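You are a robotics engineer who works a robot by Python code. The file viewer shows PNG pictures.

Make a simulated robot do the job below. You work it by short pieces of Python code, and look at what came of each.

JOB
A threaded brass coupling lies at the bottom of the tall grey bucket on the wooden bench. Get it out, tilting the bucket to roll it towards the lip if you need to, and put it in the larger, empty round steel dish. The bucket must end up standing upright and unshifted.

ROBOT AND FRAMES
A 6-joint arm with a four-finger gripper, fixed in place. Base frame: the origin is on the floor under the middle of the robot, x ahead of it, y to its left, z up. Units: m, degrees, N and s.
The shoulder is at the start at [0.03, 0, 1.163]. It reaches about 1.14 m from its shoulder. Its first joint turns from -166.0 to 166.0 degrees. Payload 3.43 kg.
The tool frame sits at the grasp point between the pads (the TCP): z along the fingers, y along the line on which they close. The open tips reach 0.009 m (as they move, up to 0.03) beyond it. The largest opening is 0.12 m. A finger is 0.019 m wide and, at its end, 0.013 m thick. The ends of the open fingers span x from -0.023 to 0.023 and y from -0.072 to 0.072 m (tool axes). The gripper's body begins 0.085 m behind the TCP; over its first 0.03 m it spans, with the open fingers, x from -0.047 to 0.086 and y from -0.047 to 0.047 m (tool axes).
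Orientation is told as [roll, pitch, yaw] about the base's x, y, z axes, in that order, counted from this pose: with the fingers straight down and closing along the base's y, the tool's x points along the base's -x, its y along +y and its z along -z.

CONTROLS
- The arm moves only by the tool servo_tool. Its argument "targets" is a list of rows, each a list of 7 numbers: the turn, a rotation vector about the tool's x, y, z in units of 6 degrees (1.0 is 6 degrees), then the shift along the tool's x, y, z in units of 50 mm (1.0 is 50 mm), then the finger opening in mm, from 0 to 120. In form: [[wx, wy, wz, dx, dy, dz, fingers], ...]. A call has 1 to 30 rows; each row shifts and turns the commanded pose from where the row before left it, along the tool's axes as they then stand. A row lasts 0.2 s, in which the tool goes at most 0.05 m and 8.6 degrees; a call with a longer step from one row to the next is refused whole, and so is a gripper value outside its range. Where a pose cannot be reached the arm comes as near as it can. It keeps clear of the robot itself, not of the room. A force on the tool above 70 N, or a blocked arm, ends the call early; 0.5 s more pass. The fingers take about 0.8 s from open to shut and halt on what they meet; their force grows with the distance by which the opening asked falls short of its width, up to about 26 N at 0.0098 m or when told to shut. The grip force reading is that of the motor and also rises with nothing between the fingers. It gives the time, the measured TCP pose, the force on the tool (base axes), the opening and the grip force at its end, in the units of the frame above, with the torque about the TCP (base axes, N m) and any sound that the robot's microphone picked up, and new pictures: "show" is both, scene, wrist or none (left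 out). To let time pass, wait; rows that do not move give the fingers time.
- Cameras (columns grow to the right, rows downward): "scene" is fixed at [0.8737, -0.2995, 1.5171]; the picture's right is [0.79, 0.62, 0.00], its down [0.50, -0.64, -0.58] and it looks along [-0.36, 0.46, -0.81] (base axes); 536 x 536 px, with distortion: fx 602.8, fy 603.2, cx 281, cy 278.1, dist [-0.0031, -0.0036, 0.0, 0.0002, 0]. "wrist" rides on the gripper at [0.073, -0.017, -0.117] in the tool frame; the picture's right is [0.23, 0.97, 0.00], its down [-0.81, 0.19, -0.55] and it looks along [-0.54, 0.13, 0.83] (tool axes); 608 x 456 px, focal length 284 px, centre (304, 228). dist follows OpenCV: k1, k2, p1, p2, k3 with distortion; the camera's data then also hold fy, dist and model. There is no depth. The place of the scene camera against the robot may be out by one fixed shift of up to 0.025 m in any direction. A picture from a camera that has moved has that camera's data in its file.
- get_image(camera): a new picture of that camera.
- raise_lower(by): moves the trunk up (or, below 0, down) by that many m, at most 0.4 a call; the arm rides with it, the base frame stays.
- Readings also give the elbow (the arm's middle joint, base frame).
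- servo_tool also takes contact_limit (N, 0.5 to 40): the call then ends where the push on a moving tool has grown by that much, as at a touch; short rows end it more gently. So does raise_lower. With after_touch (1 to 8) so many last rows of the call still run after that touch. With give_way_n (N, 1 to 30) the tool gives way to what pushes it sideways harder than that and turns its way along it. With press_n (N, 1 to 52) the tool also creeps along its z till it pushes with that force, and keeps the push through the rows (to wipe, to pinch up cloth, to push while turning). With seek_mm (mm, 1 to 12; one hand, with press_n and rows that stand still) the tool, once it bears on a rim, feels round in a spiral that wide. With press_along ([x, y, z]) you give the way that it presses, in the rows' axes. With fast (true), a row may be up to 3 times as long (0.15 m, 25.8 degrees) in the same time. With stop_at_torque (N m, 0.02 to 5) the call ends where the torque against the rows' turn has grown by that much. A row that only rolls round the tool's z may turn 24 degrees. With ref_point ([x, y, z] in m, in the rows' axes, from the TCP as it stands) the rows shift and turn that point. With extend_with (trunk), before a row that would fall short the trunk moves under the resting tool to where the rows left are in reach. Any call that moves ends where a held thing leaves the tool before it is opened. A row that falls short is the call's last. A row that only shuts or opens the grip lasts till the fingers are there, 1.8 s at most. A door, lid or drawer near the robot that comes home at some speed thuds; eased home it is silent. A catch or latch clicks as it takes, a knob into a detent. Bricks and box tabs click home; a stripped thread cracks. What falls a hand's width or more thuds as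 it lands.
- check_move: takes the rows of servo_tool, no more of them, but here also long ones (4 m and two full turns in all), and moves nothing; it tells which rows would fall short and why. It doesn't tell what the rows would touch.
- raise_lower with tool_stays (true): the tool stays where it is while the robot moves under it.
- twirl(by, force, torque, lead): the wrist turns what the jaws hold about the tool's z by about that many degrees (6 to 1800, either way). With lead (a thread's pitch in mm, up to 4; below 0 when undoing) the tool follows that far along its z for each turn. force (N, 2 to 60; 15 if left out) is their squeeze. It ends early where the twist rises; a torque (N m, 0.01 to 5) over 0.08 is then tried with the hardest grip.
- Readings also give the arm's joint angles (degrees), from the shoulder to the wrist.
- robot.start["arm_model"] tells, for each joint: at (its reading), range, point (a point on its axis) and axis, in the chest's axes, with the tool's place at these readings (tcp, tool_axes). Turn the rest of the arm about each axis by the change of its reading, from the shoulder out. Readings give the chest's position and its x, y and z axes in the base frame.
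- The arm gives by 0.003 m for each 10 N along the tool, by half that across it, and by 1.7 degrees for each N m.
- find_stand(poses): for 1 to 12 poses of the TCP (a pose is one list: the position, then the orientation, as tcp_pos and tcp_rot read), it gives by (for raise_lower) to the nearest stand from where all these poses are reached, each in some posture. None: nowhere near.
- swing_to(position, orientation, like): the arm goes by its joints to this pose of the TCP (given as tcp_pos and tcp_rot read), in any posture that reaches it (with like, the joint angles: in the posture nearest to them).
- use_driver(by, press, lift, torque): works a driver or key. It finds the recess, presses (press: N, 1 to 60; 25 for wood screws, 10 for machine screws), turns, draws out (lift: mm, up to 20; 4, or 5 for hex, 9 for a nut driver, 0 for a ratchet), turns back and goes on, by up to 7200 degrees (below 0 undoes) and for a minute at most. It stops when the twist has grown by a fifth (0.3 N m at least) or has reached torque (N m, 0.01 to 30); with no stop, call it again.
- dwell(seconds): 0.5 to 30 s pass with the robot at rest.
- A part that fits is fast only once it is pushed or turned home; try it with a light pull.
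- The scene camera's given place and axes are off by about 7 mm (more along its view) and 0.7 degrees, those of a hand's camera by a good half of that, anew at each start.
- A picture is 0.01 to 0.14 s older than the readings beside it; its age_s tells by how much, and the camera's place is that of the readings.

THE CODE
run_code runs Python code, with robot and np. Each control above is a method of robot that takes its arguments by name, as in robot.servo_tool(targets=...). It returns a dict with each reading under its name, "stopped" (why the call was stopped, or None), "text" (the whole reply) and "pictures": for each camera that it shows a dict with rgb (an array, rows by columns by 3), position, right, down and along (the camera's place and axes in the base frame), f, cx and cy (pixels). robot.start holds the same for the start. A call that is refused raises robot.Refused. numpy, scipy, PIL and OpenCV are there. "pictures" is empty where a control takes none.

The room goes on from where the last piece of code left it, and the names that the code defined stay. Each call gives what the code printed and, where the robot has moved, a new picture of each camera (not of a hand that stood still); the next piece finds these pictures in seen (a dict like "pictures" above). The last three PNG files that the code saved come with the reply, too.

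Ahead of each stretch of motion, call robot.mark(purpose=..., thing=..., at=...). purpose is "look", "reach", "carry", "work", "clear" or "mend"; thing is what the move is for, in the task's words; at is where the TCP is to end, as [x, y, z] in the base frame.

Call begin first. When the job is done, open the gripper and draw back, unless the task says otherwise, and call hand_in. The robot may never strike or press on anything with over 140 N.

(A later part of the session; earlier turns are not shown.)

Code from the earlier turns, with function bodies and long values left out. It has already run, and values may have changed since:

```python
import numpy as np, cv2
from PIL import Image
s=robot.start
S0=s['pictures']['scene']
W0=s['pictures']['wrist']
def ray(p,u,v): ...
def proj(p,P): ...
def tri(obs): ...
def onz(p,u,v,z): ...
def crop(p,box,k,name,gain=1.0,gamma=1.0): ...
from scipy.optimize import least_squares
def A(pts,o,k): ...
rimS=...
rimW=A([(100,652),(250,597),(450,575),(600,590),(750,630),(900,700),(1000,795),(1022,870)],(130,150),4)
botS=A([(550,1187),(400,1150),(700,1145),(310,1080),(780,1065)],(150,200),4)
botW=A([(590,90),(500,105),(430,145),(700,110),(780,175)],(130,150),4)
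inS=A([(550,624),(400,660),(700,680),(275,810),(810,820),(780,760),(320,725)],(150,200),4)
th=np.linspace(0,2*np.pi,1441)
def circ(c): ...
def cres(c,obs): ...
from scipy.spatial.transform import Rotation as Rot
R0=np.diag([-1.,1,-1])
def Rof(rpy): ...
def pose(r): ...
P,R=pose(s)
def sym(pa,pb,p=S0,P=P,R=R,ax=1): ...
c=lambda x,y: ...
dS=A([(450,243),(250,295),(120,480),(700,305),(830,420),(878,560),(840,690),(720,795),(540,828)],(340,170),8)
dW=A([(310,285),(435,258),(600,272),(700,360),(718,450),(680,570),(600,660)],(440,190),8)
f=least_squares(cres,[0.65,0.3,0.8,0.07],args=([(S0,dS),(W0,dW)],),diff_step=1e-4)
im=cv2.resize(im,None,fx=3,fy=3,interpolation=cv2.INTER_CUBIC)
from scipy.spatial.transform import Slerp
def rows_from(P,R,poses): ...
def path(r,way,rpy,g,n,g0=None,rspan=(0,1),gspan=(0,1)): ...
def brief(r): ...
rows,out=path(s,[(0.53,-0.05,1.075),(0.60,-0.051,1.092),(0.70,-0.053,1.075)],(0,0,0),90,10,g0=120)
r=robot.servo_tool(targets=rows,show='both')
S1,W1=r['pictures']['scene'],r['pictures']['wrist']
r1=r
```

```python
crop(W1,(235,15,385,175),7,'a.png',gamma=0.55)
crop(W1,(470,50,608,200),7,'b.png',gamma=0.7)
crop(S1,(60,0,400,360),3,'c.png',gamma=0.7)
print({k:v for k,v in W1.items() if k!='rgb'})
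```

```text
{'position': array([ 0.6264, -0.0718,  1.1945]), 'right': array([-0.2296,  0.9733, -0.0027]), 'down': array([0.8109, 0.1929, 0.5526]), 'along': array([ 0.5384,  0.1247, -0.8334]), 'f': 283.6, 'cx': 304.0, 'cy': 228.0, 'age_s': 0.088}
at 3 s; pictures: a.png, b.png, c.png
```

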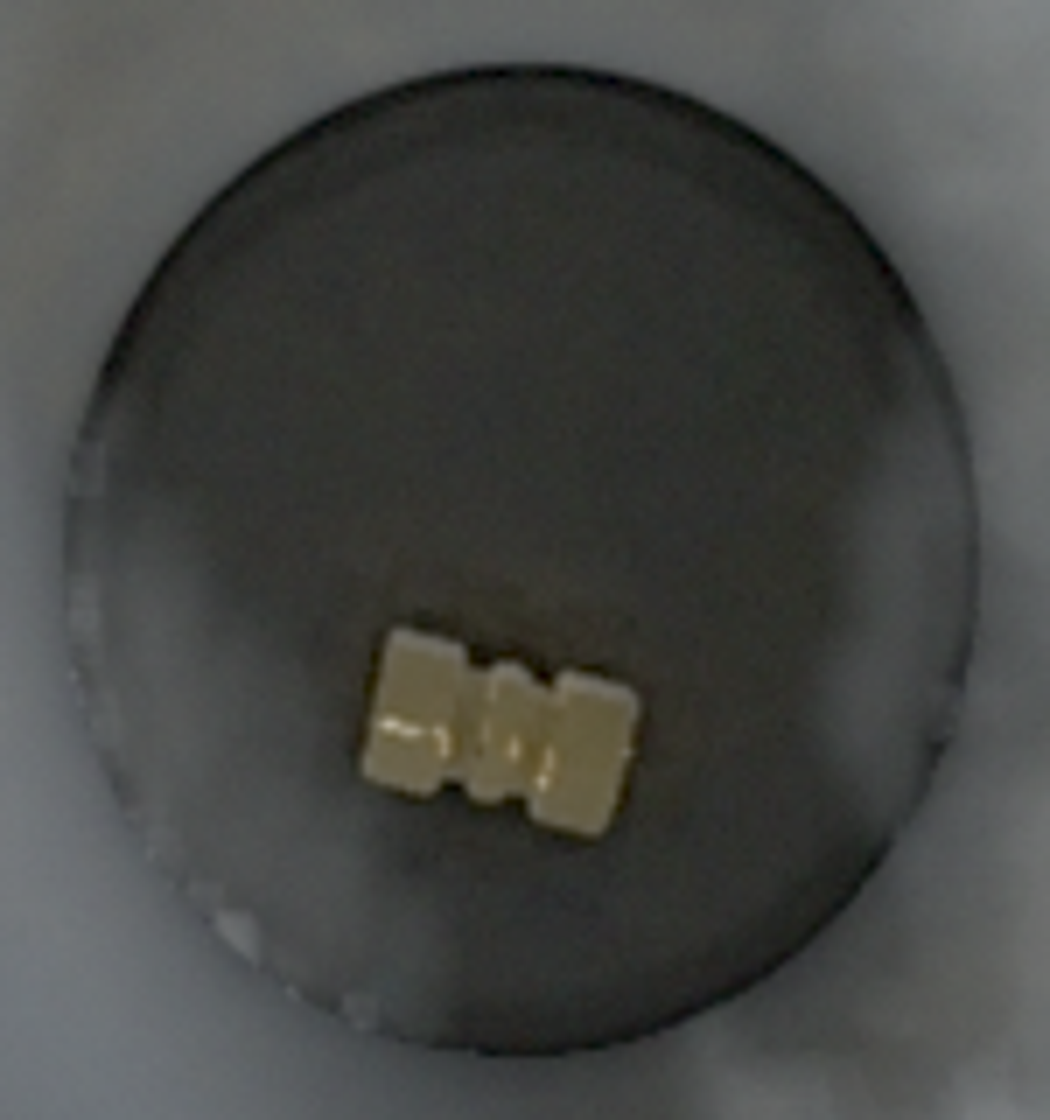

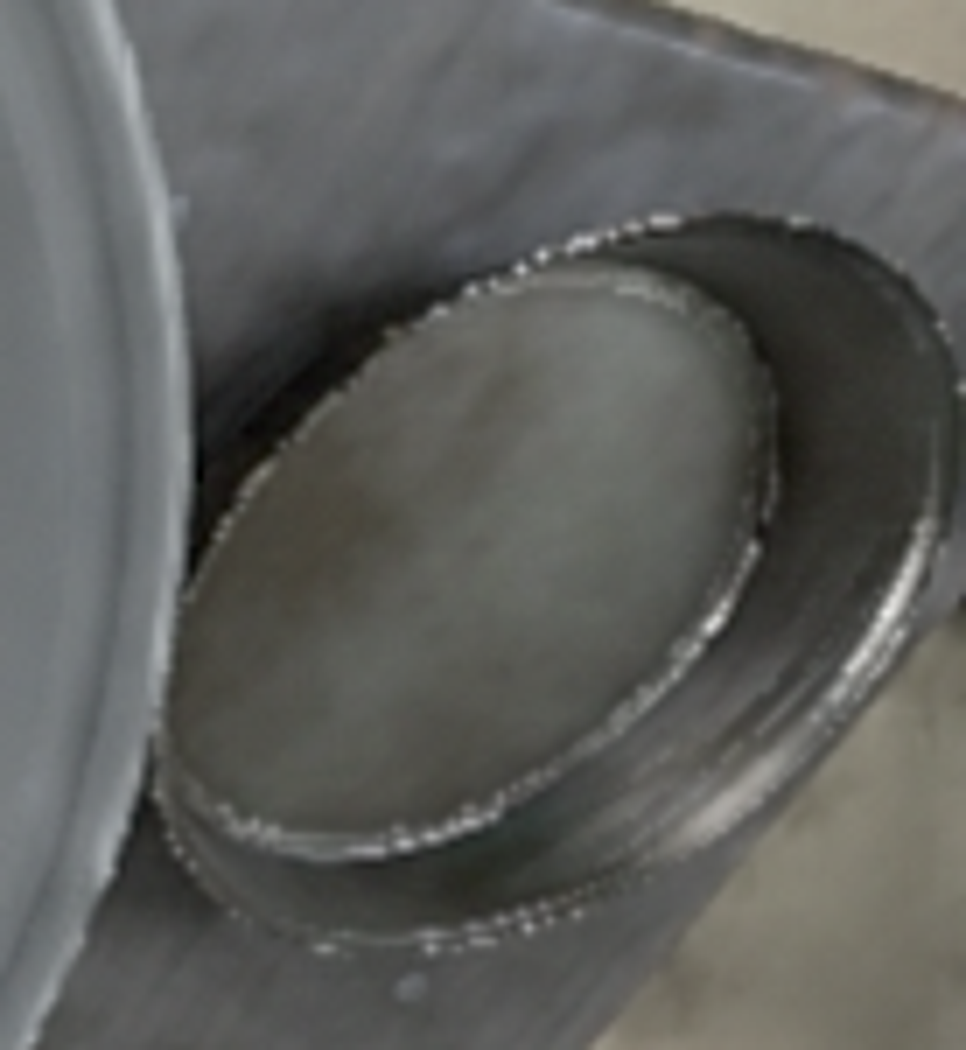

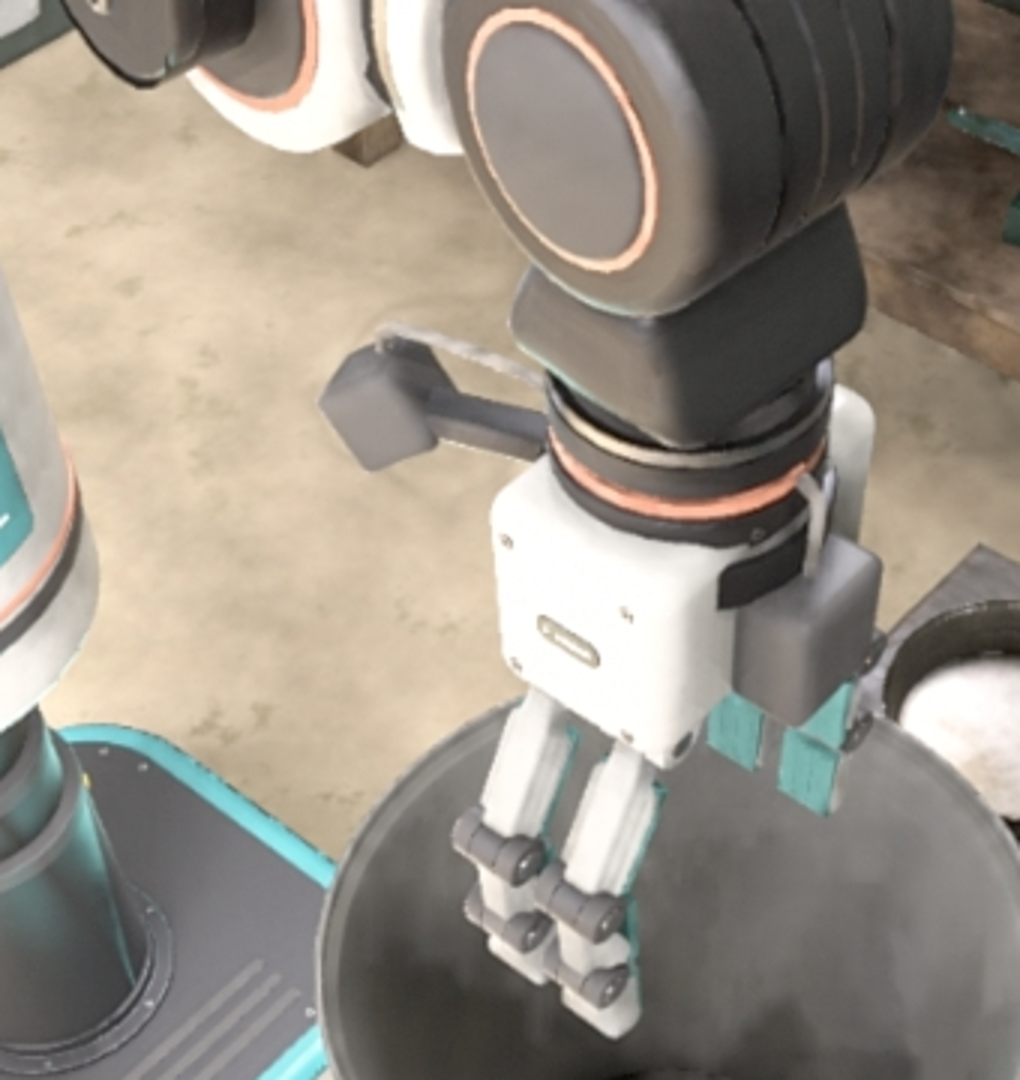

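```python
P0,Rr0=pose(s);P1,Rr1=pose(r1)
rimW1=A([(340,10),(283,130),(268,230),(285,345),(420,528),(520,578),(620,591),(720,581),(930,425),(980,315),(992,200),(975,110),(925,10)],(0,0),2)
rimSo=A([(560,88),(62,500),(570,926),(1048,500),(146,752),(953,764),(298,862),(803,872),(298,155),(803,148),(964,277),(126,292)],(150,200),4)
rimW0=A([(100,648),(250,593),(450,571),(600,586),(750,626),(902,696),(1004,792),(1027,870)],(130,150),4)
inW1=A([(530,64),(300,135),(130,330),(66,550),(110,770),(300,995),(520,1055),(750,985),(920,790),(977,560),(915,325),(750,130)],(235,15),7)
dW1=A([(730,215),(580,243),(440,312),(260,470),(185,600),(160,780),(230,905),(400,950),(580,915),(750,810),(900,635),(960,420),(900,275)],(470,50),7)
dbW1=A([(620,265),(740,325),(777,450),(720,620),(600,740),(450,828),(320,858),(220,820)],(470,50),7)
dbS=A([(410,380),(520,387),(660,450),(770,570),(790,660),(750,755)],(340,170),8)
c0=lambda x,y:A([(x,y)],(30,0),4)[0]; c1=lambda x,y:A([(x,y)],(60,0),3)[0]
hand={'bb-':((480,655),(795,728)),'bt-':((460,540),(810,610)),'bt+':((555,465),(880,560)),'bb+':((573,585),(868,665)),
'sUR':((250,515),(627,613)),'sLR':((296,661),(627,736)),'sUL':((141,445),(506,541)),'sLL':((192,596),(516,665)),'cap':((367,679),(683,746)),'logo':((218,556),(568,641)),'cam':((48,392),(372,470))}
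hk=list(hand)
ptsobs={'corner':[('S',A([(374,90)],(340,170),8)[0]),('W0',A([(1047,155)],(440,190),8)[0])],
'spotd':[('S',A([(1012,670)],(340,170),8)[0]),('W1',A([(410,987)],(470,50),7)[0])],
'spot':[('S',A([(136,946)],(150,200),4)[0]),('W0',A([(379,56)],(130,150),4)[0])],
'imp':[('S',np.array([509.5,327.7])),('W0',A([(1110,697)],(130,150),4)[0])]}
pk=list(ptsobs)
def adjS(p,x):
    q=dict(p);Q=Rot.from_rotvec(x[3:6]).as_matrix();q['position']=p['position']+x[:3]
    for k in('right','down','along'):q[k]=Q@p[k]
    return q
def adjW(p,x,Rt):
    return adjS(p,np.r_[Rt@x[:3],Rt@x[3:6]])
def unpack(x):
    return dict(S=adjS(S0,x[:6]),W0=adjW(W0,x[6:12],Rr0),W1=adjW(W1,x[6:12],Rr1))
def res(x):
    C=unpack(x);S,Wa,Wb=C['S'],C['W0'],C['W1']
    bx,by,zr,rr,zb,rb,zi,ri,dx,dy,dz,dr,dzb,drb=x[12:26]
    o=[x[:3]/0.015,x[3:6]/np.radians(0.5),x[6:9]/0.003,x[9:12]/np.radians(0.3)]
    o+=[cres([bx,by,zr,rr],[(S,rimSo),(Wa,rimW0),(Wb,rimW1)]),cres([bx,by,zb,rb],[(S,botS),(Wa,botW)])/1.5,cres([bx,by,zi,ri],[(S,inS),(Wb,inW1)]),
        cres([dx,dy,dz,dr],[(S,dS),(Wa,dW),(Wb,dW1)]),cres([dx,dy,dzb,drb],[(S,dbS),(Wb,dbW1)])]
    X=x[26:26+3*len(pk)].reshape(-1,3)
    for k,p in zip(pk,X):
        for c,uv in ptsobs[k]: o.append((proj(C[c],p)[0]-uv)/0.7)
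        if k!='imp': o.append([(p[2]-zb)/0.001])
    H=dict(zip(hk,x[26+3*len(pk):].reshape(-1,3)))
    for k in hk:
        o.append((proj(S,P0+Rr0@H[k])[0]-c0(*hand[k][0]))/1.5);o.append((proj(S,P1+Rr1@H[k])[0]-c1(*hand[k][1]))/1.5)
    for a,b,ax in(('bb-','bb+',1),('bt-','bt+',1),('sLR','sLL',0),('sUR','sUL',0)):
        q=H[b].copy();q[ax]*=-1;o.append((H[a]-q)/0.002)
    return np.concatenate([np.ravel(a) for a in o])
x0=np.r_[np.zeros(12),0.686,-0.051,1.023,0.117,0.76,0.095,0.765,0.092,0.65,0.28,0.8,0.072,0.763,0.062,
  0.552,0.407,0.76,0.74,0.35,0.76,0.597,-0.146,0.76,0.855,0.253,0.77,np.tile([0,-0.03,-0.12],len(hk))]
def jac(fn,x,h=1e-5):
    f0=fn(x);return np.array([(fn(x+h*e)-f0)/h for e in np.eye(len(x))]).T
f=least_squares(res,x0,jac=lambda x:jac(res,x),loss='soft_l1',x_scale=0.01);X=f.x
sd=np.sqrt(np.diag(np.linalg.inv(f.jac.T@f.jac)))
np.set_printoptions(suppress=True,linewidth=150)
print('cost',f.cost,len(f.fun));print('scene',X[:3].round(4),np.degrees(X[3:6]).round(2));print('wrist',X[6:9].round(4),np.degrees(X[9:12]).round(2))
for n,v,e in zip('bx by zr rr zb rb zi ri dx dy dz dr dzb drb'.split(),X[12:26],sd[12:26]):print(n,round(v,4),round(e,4))
print(dict(zip(pk,X[26:38].reshape(-1,3).round(4).tolist())));print(dict(zip(hk,X[38:].reshape(-1,3).round(4).tolist())))
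print(f.fun.round(1))
C=unpack(X)
cp=A([(392,627),(640,688),(600,840),(360,772)],(235,15),7)
for z in (X[18]+0.015,):
    q=np.array([onz(C['W1'],*u,z) for u in cp]);print(q.round(4),q.mean(0))
```

```text
cost 24.230342444962922 192
scene [ 0.0156 -0.0034 -0.008 ] [ 0.3  -0.38  0.47]
wrist [ 0.0012 -0.0005 -0.0003] [ 0.05 -0.1   0.08]
bx 0.7003 0.002
by -0.0491 0.0018
zr 1.0092 0.003
rr 0.1196 0.0004
zb 0.7386 0.0037
rb 0.0979 0.0009
zi 0.7477 0.005
ri 0.0942 0.001
dx 0.6611 0.0025
dy 0.2946 0.0026
dz 0.7806 0.0037
dr 0.0745 0.0004
dzb 0.7523 0.004
drb 0.0627 0.0008
{'corner': [0.5582, 0.42, 0.7381], 'spotd': [0.751, 0.3621, 0.7388], 'spot': [0.6087, -0.149, 0.7389], 'imp': [0.8701, 0.261, 0.7603]}
{'bb-': [-0.0463, -0.0146, -0.0983], 'bt-': [-0.0462, -0.0129, -0.1336], 'bt+': [-0.0469, 0.0136, -0.1334], 'bb+': [-0.047, 0.014, -0.0981], 'sUR': [-0.0176, -0.0428, -0.1419], 'sLR': [-0.0175, -0.043, -0.1], 'sUL': [0.0175, -0.0428, -0.1418], 'sLL': [0.0174, -0.0431, -0.0999], 'cap': [-0.0257, -0.0318, -0.0916], 'logo': [-0.0008, -0.0438, -0.122], 'cam': [0.0751, -0.0303, -0.1202]}
[ 1.  -0.2 -0.5  0.6 -0.8  0.9  0.4 -0.2 -0.1  0.2 -0.3  0.3  0.   0.2 -0.4  0.4  2.3  1.  -0.2 -0.1 -1.8  0.   0.3  0.8  0.6  0.1  0.1 -0.7 -1.4
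 -0.2  1.1  0.1  1.2 -1.  -1.2 -1.  -0.   1.2  0.3  1.7 -0.7 -0.7 -0.4 -0.3  0.6 -0.1 -0.4  0.2  0.1 -0.5  0.1 -0.1 -0.1  1.   0.3  1.   0.5 -0.9
 -0.8 -0.4 -0.7  0.2  0.9  0.  -0.8  0.3 -0.1  0.2  0.2  0.1 -0.2  0.3 -0.7  0.6  0.  -0.3 -0.3  0.4  0.3 -0.2 -0.5  0.2 -0.1 -0.4 -0.1  0.7 -0.2
 -0.6 -0.1 -0.3  0.1  0.   0.   0.6  0.3 -0.2  0.1 -0.2  1.   0.9  0.5 -0.3 -0.3 -0.1  0.1 -0.5  0.1  0.5 -0.4  0.2  0.2  0.1  0.5 -0.8 -0.5  0.6
 -0.7 -0.6 -0.8 -0.2  0.7 -0.4  0.5  0.2  0.  -0.7  0.2 -0.2  0.4  0.5 -0.1  0.3 -0.   0.1  0.1  0.   0.2  0.1  0.1 -0.1 -0.1 -1.9  0.1  2.8 -0.7
  0.4  0.2 -0.3  0.2  0.9 -0.3 -1.2  0.2 -0.3 -0.2  0.2  0.   0.2 -0.1 -0.1  0.1 -0.1 -0.1  0.1  0.1 -0.3 -0.1  0.2  0.  -0.1 -0.   0.1  0.1 -0.2
 -0.1  0.1  0.1 -0.3 -0.1  0.2  0.4 -0.3 -0.1  0.4  0.4 -0.1 -0.   0.1 -0.1 -0.   0.  -0. ]
[[ 0.7043 -0.0751  0.7627]
 [ 0.7041 -0.0231  0.7627]
 [ 0.7358 -0.0231  0.7627]
 [ 0.7337 -0.0759  0.7627]] [ 0.71947314 -0.04932569  0.76272662]
at 3 s; pictures: none, as the robot has not moved
```

```python
Sc=adjS(S1,X[:6])
j1=np.arctan2(P1[1],P1[0]-0.03);ex=np.array([np.cos(j1),np.sin(j1),0]);ey=np.array([-np.sin(j1),np.cos(j1),0]);ez=np.array([0,0,1.])
Wc=P1+np.array([0,0,0.243])
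def vc(c,y,r): return c+y*ey+r*(np.outer(np.cos(th),ex)+np.outer(np.sin(th),ez))
def vres(Q,pts):
    q=proj(Sc,Q);o=[]
    for t in pts:
        d=np.linalg.norm(q-t,axis=1);i=min(max(d.argmin(),1),len(q)-2);tn=q[i+1]-q[i-1];tn/=np.linalg.norm(tn);e=t-q[i];o.append(tn[0]*e[1]-tn[1]*e[0])
    return np.array(o)
ring6=A([(525,12),(470,90),(520,215),(600,267),(655,190),(610,70)],(60,0),3)
f=least_squares(lambda q:vres(vc(Wc+q[0]*ez,q[1],q[2]),ring6),[0.001,-0.04,0.025],diff_step=1e-3);print('ring6',f.x,f.fun.round(1))
ring5=A([(190,72),(230,96),(280,106),(310,60),(310,10)],(60,0),3)
f=least_squares(lambda q:vres(vc(Wc-0.1*ex,q[0],q[1]),ring5),[-0.04,0.025],diff_step=1e-3);print('ring5',f.x,f.fun.round(1))
im=cv2.resize((255*(S1['rgb']/255.)**0.6).astype(np.uint8),None,fx=4,fy=4,interpolation=cv2.INTER_CUBIC)
def draw(im,Q,col,cam,k=4,o=(0,0)):
    q=((proj(cam,Q)-np.array(o)+.5)*k).astype(np.int32);cv2.polylines(im,[q],False,col,1)
for y in(-0.035,0,0.035): draw(im,vc(Wc,y,0.035),(255,255,0),Sc)
for y in(-0.03,0): draw(im,vc(Wc-0.1*ex,y,0.04),(255,0,0),Sc)
draw(im,vc(Wc-0.1*ex,-0.06,0.025),(0,255,0),Sc)
Image.fromarray(im[:600,200:1600]).save('a.png')
crop(S1,(60,0,240,80),7,'b.png',gamma=0.55)
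```

```text
ring6 [ 0.00081841 -0.03498128  0.02327805] [-0.4  0.2  0.4 -0.3  0.1  0.4]
ring5 [-0.03719683  0.03288904] [ 2.1 -0.7 -1.3  0.2  1. ]
at 3 s; pictures: a.png, b.png
```

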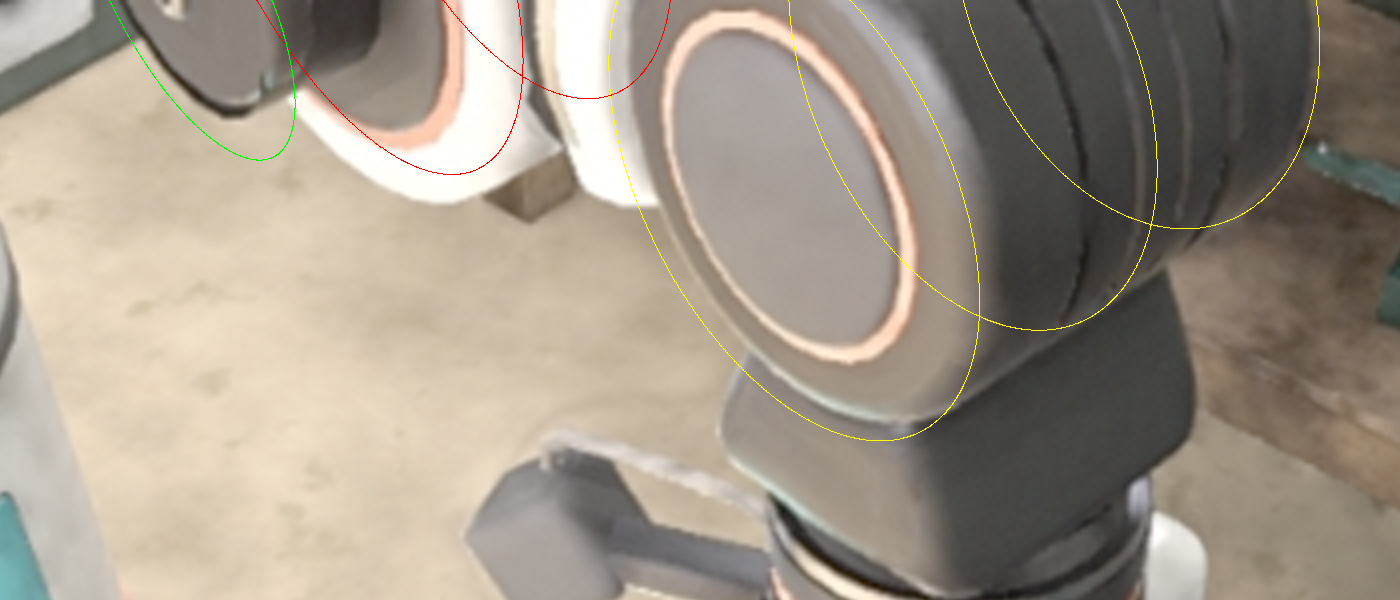

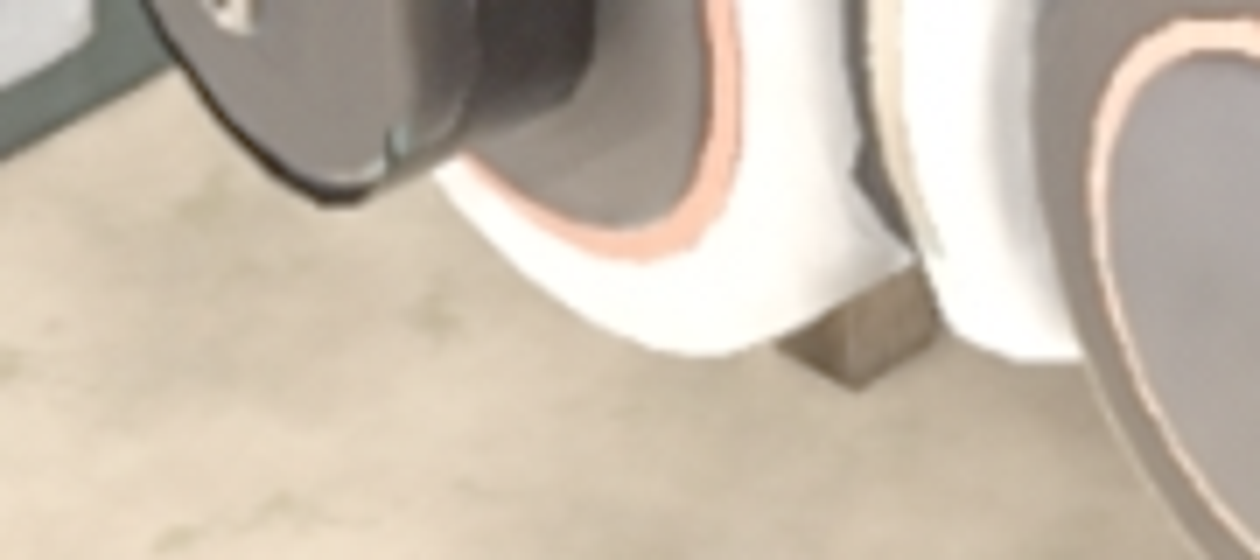

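```python
rows,out=path(r1,[(0.714,-0.051,1.0),(0.722,-0.049,0.865)],(0,8,-1),76,10,g0=90,rspan=(0,0.7),gspan=(0,0.5))
print(robot.check_move(targets=rows)['text'])
robot.mark(purpose='reach',thing='brass coupling',at=[0.722,-0.049,0.865])
r=robot.servo_tool(targets=rows,show='both');print(r['text'])
S2,W2=r['pictures']['scene'],r['pictures']['wrist'];r2=r
crop(S2,(0,0,536,536),2,'a.png',gamma=0.8);crop(W2,(0,0,608,456),2,'b.png',gamma=0.7)
```

```text
every row is in reach
time_s: 5.4
tcp_pos: [0.7215, -0.0495, 0.8659]
tcp_rot: [0.0, 7.8, -1.0]
contact_force: [-0.7, 1.0, 0.2]
moment: [-0.01, 0.02, 0.0]
gripper_width: 0.0757
finger_force: 0.1
joint angles: [4.0, 57.9, 0.0, 135.5, -0.4, 97.7, -3.0]
elbow: [0.3825, -0.0237, 1.3836]
joints allow a turn about the tool's z of: [170.0, -170.0]
trunk travel left (down, up): [-0.15, 0.39]
chest position: [0.0047, 0.0003, 1.1615]
chest axes: [[1.0, 0.0, -0.004], [0.0, 1.0, -0.0003], [0.004, 0.0003, 1.0]]
at 5 s; pictures: scene, wrist, a.png, b.png
```

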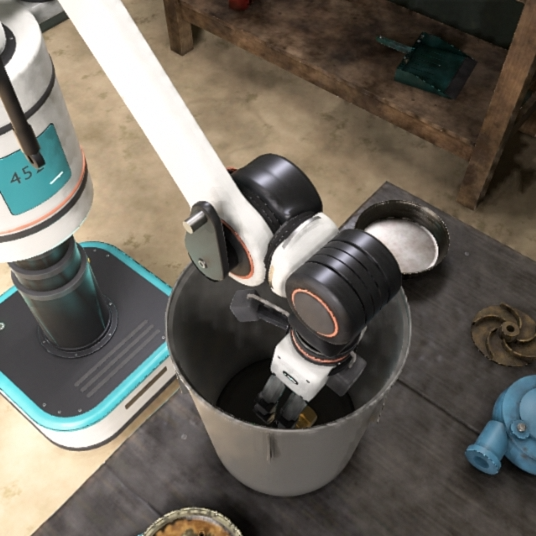

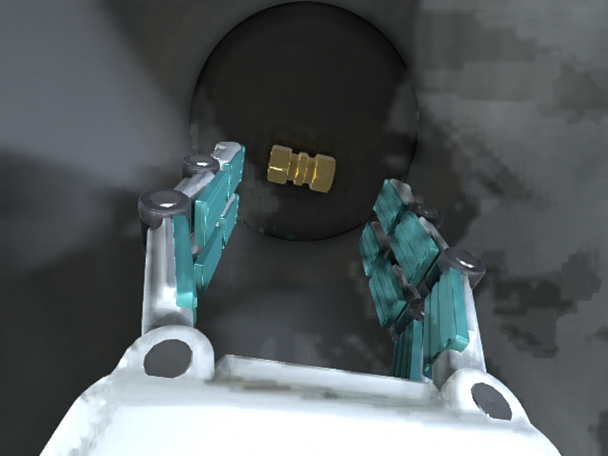

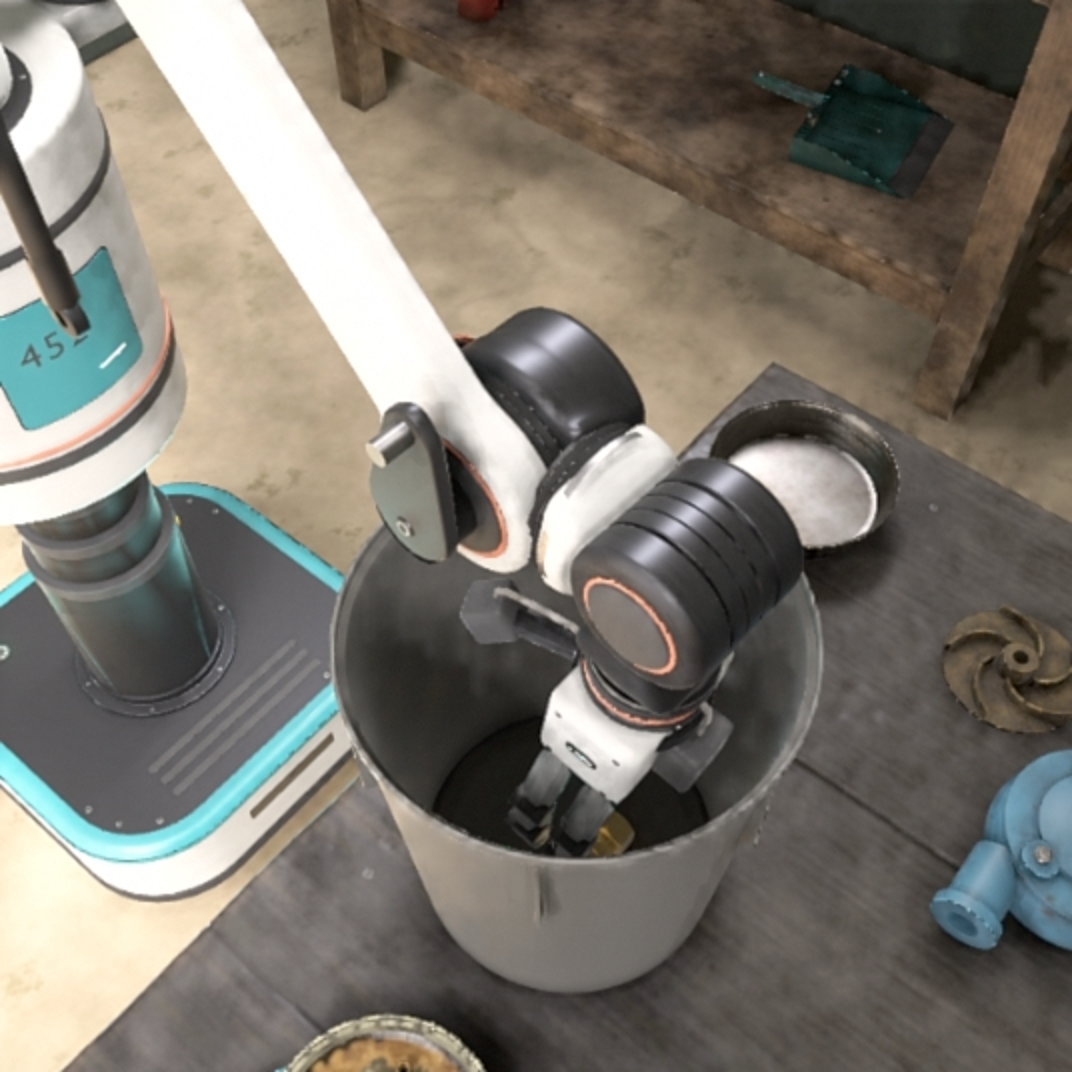

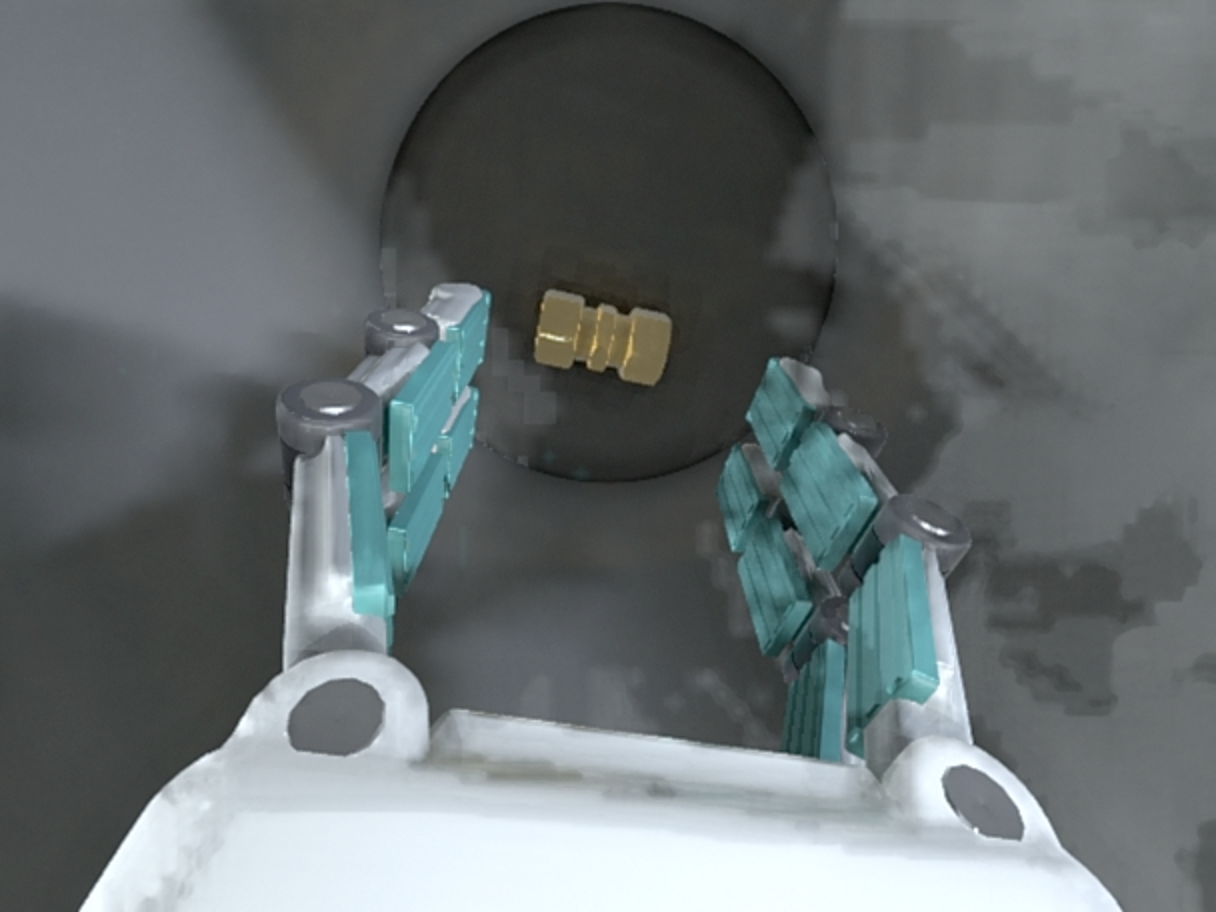

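```python
crop(W2,(180,0,430,250),4,'b.png',gamma=0.6)
crop(W2,(220,120,420,250),6,'c.png',gamma=0.7)
P2,Rr2=pose(r2);Sc=adjS(S2,X[:6])
j1=np.radians(-4.0);ex=np.array([np.cos(j1),np.sin(j1),0]);ey=np.array([-np.sin(j1),np.cos(j1),0])
Wc=P2-0.243*Rr2[:,2];print(Wc)
im=cv2.resize((255*(S2['rgb']/255.)**0.6).astype(np.uint8),None,fx=4,fy=4,interpolation=cv2.INTER_CUBIC)
for y in(-0.035,0.035): draw(im,vc(Wc,y,0.035),(255,255,0),Sc)
for y in(-0.04,0.04): draw(im,vc(Wc-0.1*ex,y,0.04),(255,0,0),Sc)
draw(im,vc(Wc-0.1*ex,-0.06,0.022),(0,255,0),Sc)
# the rim, raised by the way still to go down
draw(im,circ([X[12],X[13],X[14]+0.083,0.116]),(0,255,255),Sc)
draw(im,circ([X[12],X[13],X[14],X[15]]),(255,0,255),Sc)
Image.fromarray(im[500:1750,550:1800]).save('a.png')
```

```text
[ 0.75447386 -0.05007556  1.10665173]
at 5 s; pictures: b.png, c.png, a.png
```

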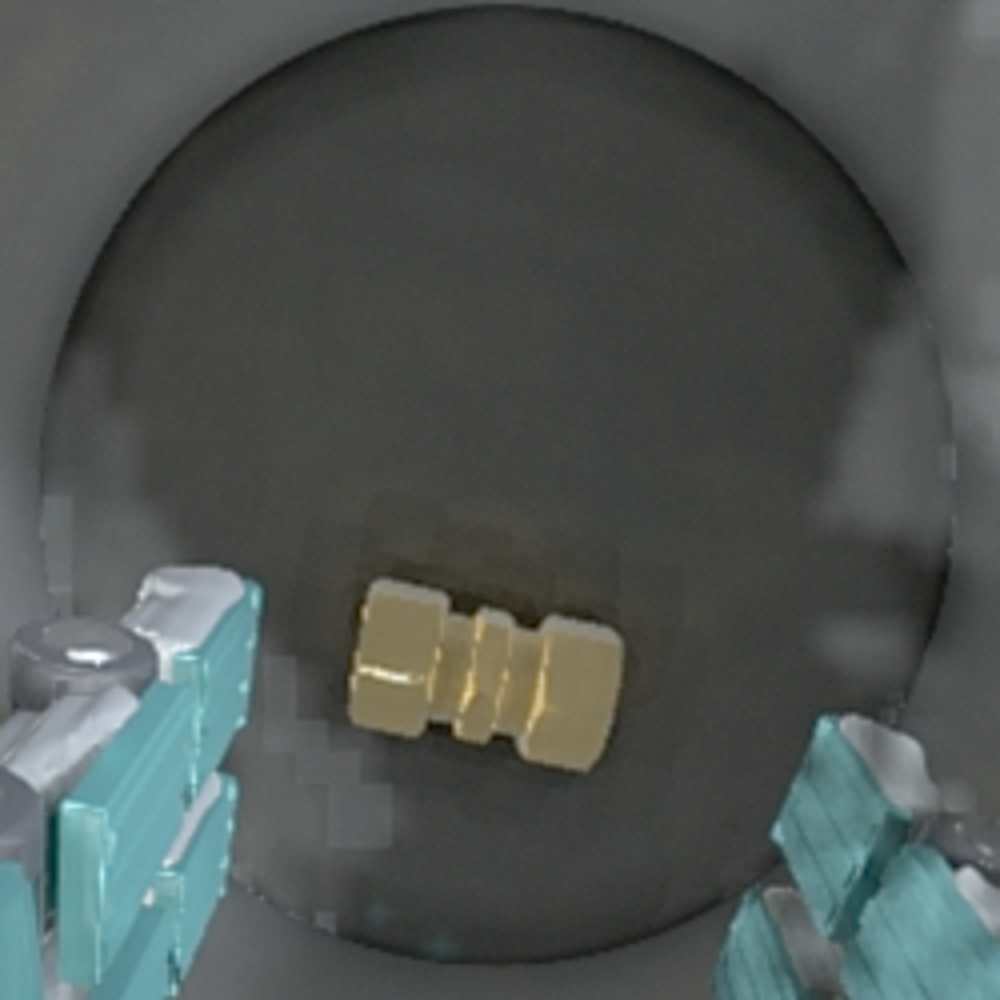

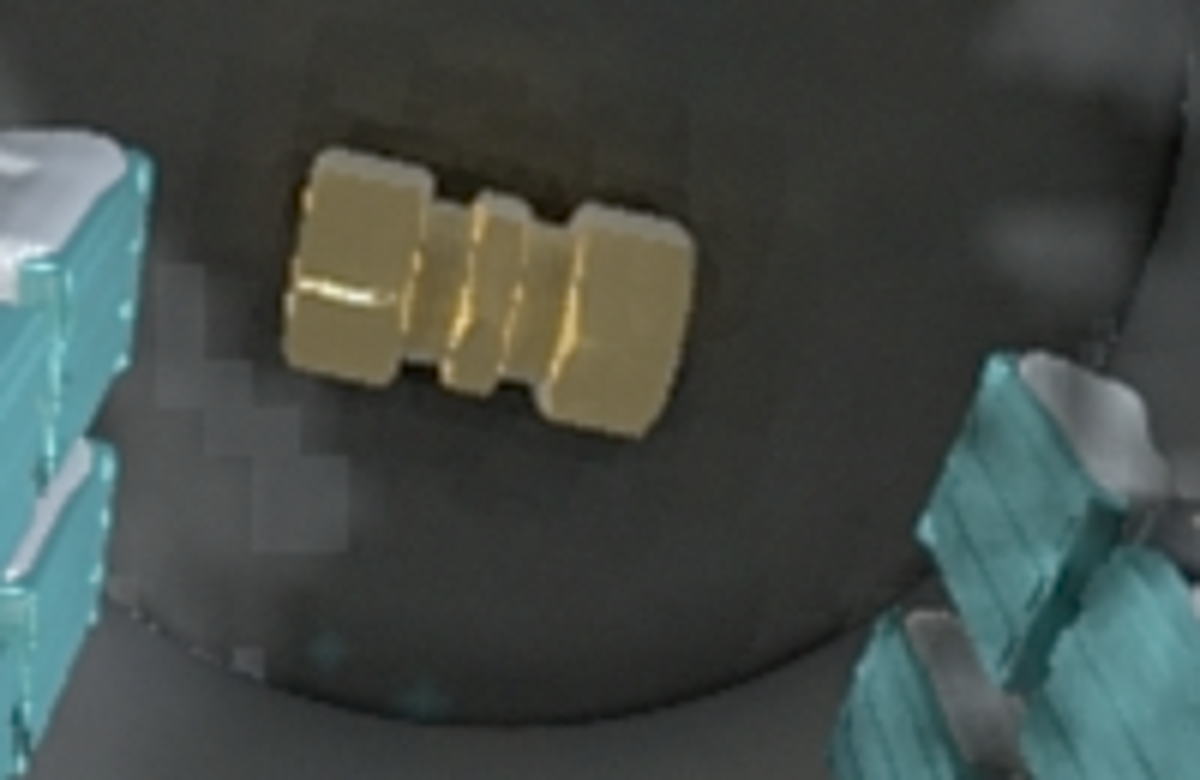

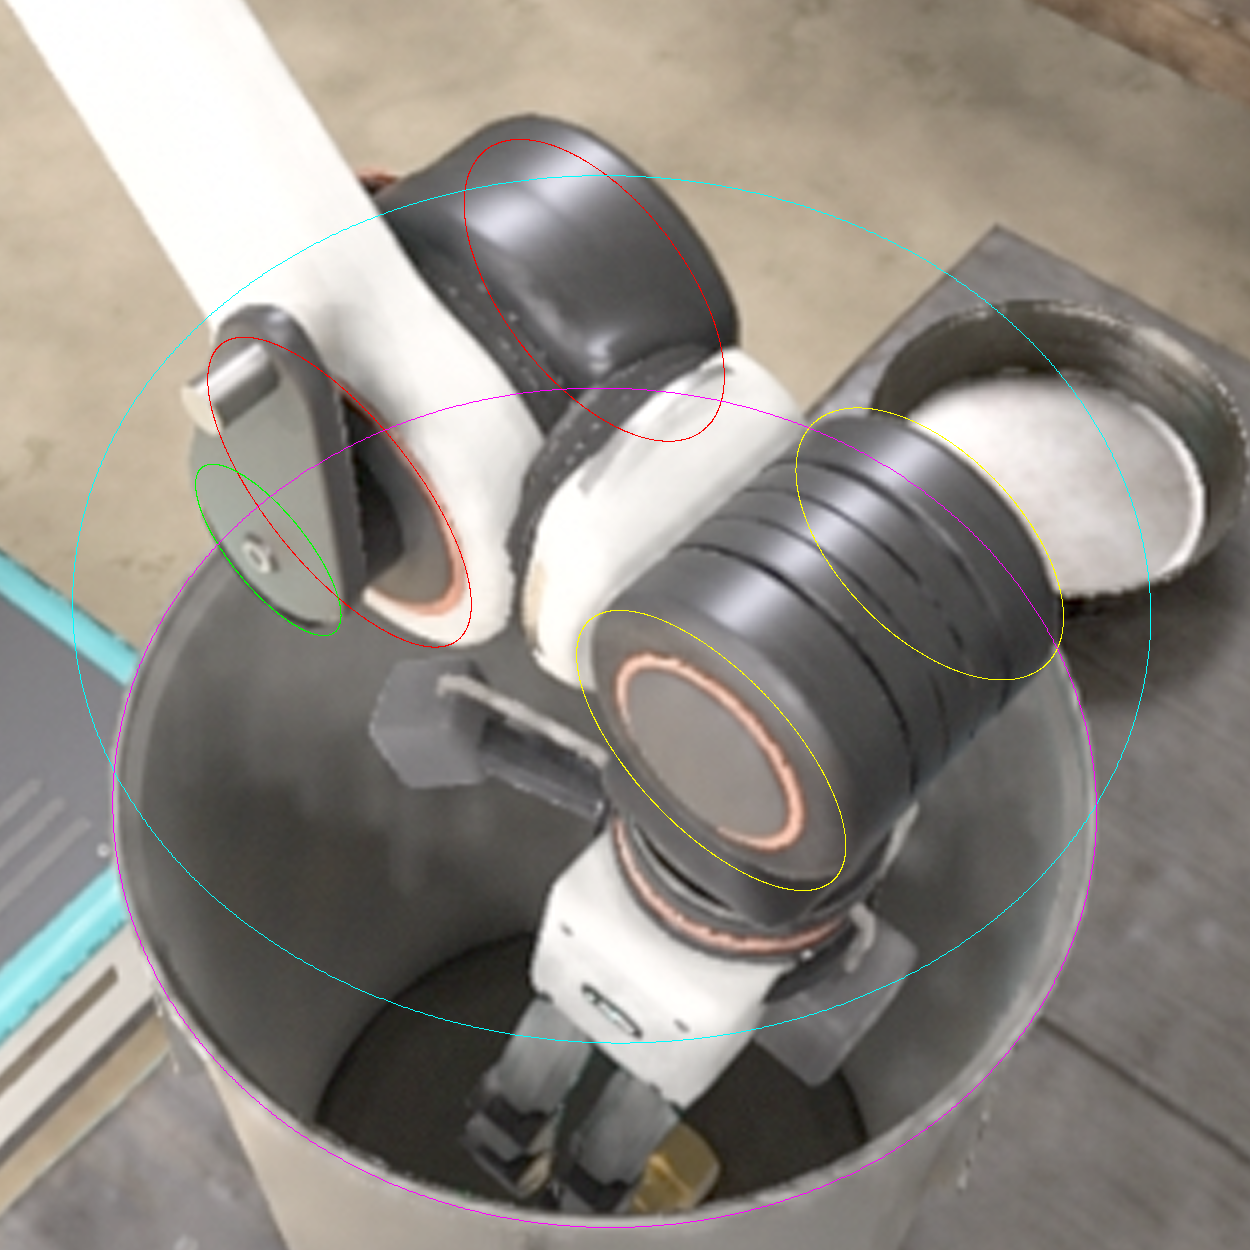

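```python
crop(S2,(170,135,340,290),7,'a.png',gamma=0.6)
p5=Wc-0.1*ex
o,d=ray(Sc,231,169.7)
for t in np.arange(0.46,0.62,0.01):
    q=o+d*t-p5; print(round(t,2),np.round([q@ex,q@ey,q[2]],3),'r',round(np.hypot(q@ey,q[2]),3))
inW2=A([(500,5),(300,55),(150,190),(70,340),(42,500),(300,925),(520,964),(700,915),(920,660),(953,480),(905,270),(750,90)],(180,0),4)
cpW1=A([(392,627),(640,688),(600,840),(360,772)],(235,15),7)
cpW2=A([(322,143),(697,225),(645,440),(282,365)],(220,120),6)
def res2(x):
    n=len(X);C=unpack(x);Wc_=adjW(W2,x[6:12],Rr2)
    o=[res(x[:n]),cres([x[12],x[13],x[18],x[19]],[(Wc_,inW2)])/0.5]
    return np.concatenate(o)
f=least_squares(res2,X,jac=lambda x:jac(res2,x),loss='soft_l1',x_scale=0.01);X2=f.x
sd=np.sqrt(np.diag(np.linalg.inv(f.jac.T@f.jac)))
print('scene',X2[:3].round(4),np.degrees(X2[3:6]).round(2));print('wrist',X2[6:9].round(4),np.degrees(X2[9:12]).round(2))
for n,v,e in zip('bx by zr rr zb rb zi ri dx dy dz dr dzb drb'.split(),X2[12:26],sd[12:26]):print(n,round(v,4),round(e,4))
print(f.fun[-12:].round(1))
C=unpack(X2);C['W2']=adjW(W2,X2[6:12],Rr2)
for a,b in zip(cpW1,cpW2): print(tri([(C['W1'],*a),(C['W2'],*b)]))
q=np.array([onz(C['W2'],*u,X2[18]+0.015) for u in cpW2]);print(q.round(4),q.mean(0))
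# fingertip corners
for uv,y in((A([(150,152)],(220,120),6)[0],-0.0378),(A([(990,354)],(220,120),6)[0],0.0378),(A([(918,535)],(220,120),6)[0],0.0378),(A([(880,615)],(220,120),6)[0],0.0378),(A([(832,750)],(220,120),6)[0],0.0378)):
    o,d=ray(C['W2'],*uv);o=Rr2.T@(o-P2);d=Rr2.T@d;print('tip',(o+d*(y-o[1])/d[1]).round(4))
```

```text
0.46 [ 0.003 -0.024  0.083] r 0.087
0.47 [-0.002 -0.02   0.076] r 0.079
0.48 [-0.008 -0.015  0.069] r 0.071
0.49 [-0.013 -0.01   0.062] r 0.063
0.5 [-0.019 -0.005  0.055] r 0.056
0.51 [-0.024 -0.001  0.048] r 0.048
0.52 [-0.029  0.004  0.042] r 0.042
0.53 [-0.035  0.009  0.035] r 0.036
0.54 [-0.04   0.014  0.028] r 0.031
0.55 [-0.046  0.018  0.021] r 0.028
0.56 [-0.051  0.023  0.014] r 0.027
0.57 [-0.056  0.028  0.007] r 0.029
0.58 [-0.062  0.033 -0.   ] r 0.033
0.59 [-0.067  0.037 -0.007] r 0.038
0.6 [-0.073  0.042 -0.014] r 0.044
0.61 [-0.078  0.047 -0.021] r 0.051
scene [ 0.0157 -0.0029 -0.0029] [ 0.31 -0.37  0.51]
wrist [ 0.0008 -0.0008 -0.006 ] [ 0.03 -0.08  0.01]
bx 0.7004 0.002
by -0.049 0.0019
zr 1.015 0.0032
rr 0.1195 0.0003
zb 0.7445 0.0037
rb 0.0978 0.0009
zi 0.7538 0.0042
ri 0.0941 0.0008
dx 0.6609 0.0025
dy 0.2945 0.0026
dz 0.7865 0.0038
dr 0.0745 0.0004
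dzb 0.7581 0.004
drb 0.0626 0.0008
[ 2.2  0.9 -3.7 -3.3 -0.8  2.2 -0.5  0.2 -0.5  0.3  0.7 -0.4]
(array([ 0.709663  , -0.07530925,  0.73919003]), [0.00028407482782515764, 0.00028407482782501876])
(array([ 0.70433631, -0.02318702,  0.76870535]), [9.757368131861506e-05, 9.757368131840058e-05])
(array([ 0.73508958, -0.02313452,  0.77038159]), [0.0004227818251214915, 0.00042278182512140594])
(array([ 0.73392348, -0.07525521,  0.77022518]), [0.0008114028313795569, 0.0008114028313796241])
[[ 0.7042 -0.0741  0.7688]
 [ 0.7044 -0.0232  0.7688]
 [ 0.7352 -0.0226  0.7688]
 [ 0.7348 -0.0746  0.7688]] [ 0.71967378 -0.04863071  0.7687503 ]
tip [ 0.0204 -0.0378  0.0318]
tip [0.0257 0.0378 0.0141]
tip [0.0078 0.0378 0.013 ]
tip [-0.0018  0.0378  0.014 ]
tip [-0.0167  0.0378  0.0118]
at 5 s; pictures: a.png
```

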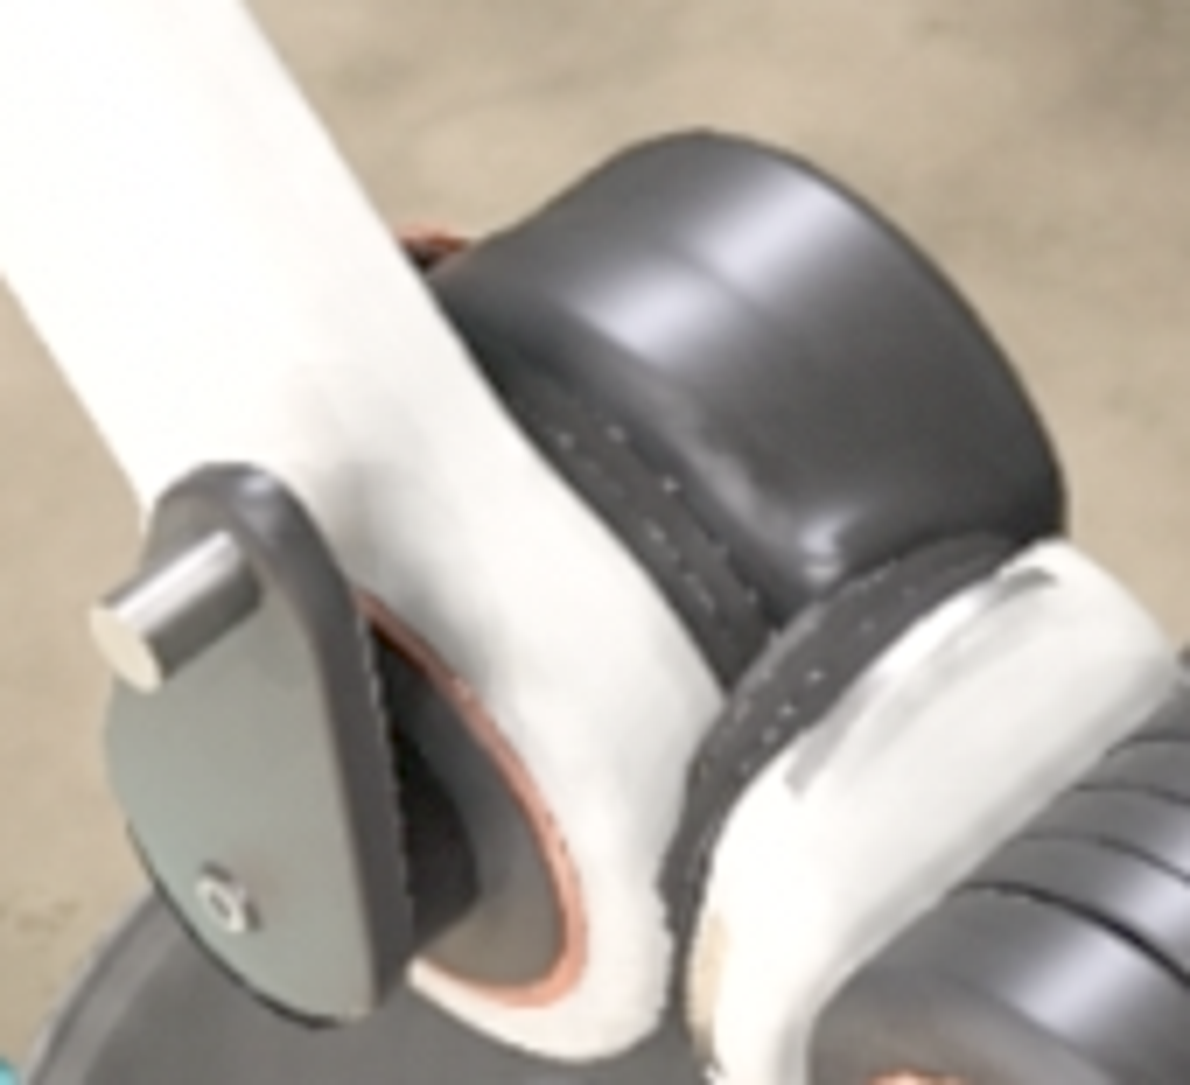

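```python
crop(W0,(140,130,220,250),8,'a.png',gamma=0.8)
crop(W0,(385,190,485,320),8,'b.png',gamma=0.8)
im=cv2.resize((255*(W2['rgb']/255.)**0.5).astype(np.uint8),None,fx=4,fy=4,interpolation=cv2.INTER_CUBIC)
draw(im,circ([X2[12],X2[13],X2[18],X2[19]]),(255,0,0),C['W2'])
for u in inW2: cv2.circle(im,tuple(int(v) for v in (u+.5)*4),3,(0,255,0),-1)
Image.fromarray(im[0:1050,700:1750]).save('c.png')
```

```text
at 5 s; pictures: a.png, b.png, c.png
```

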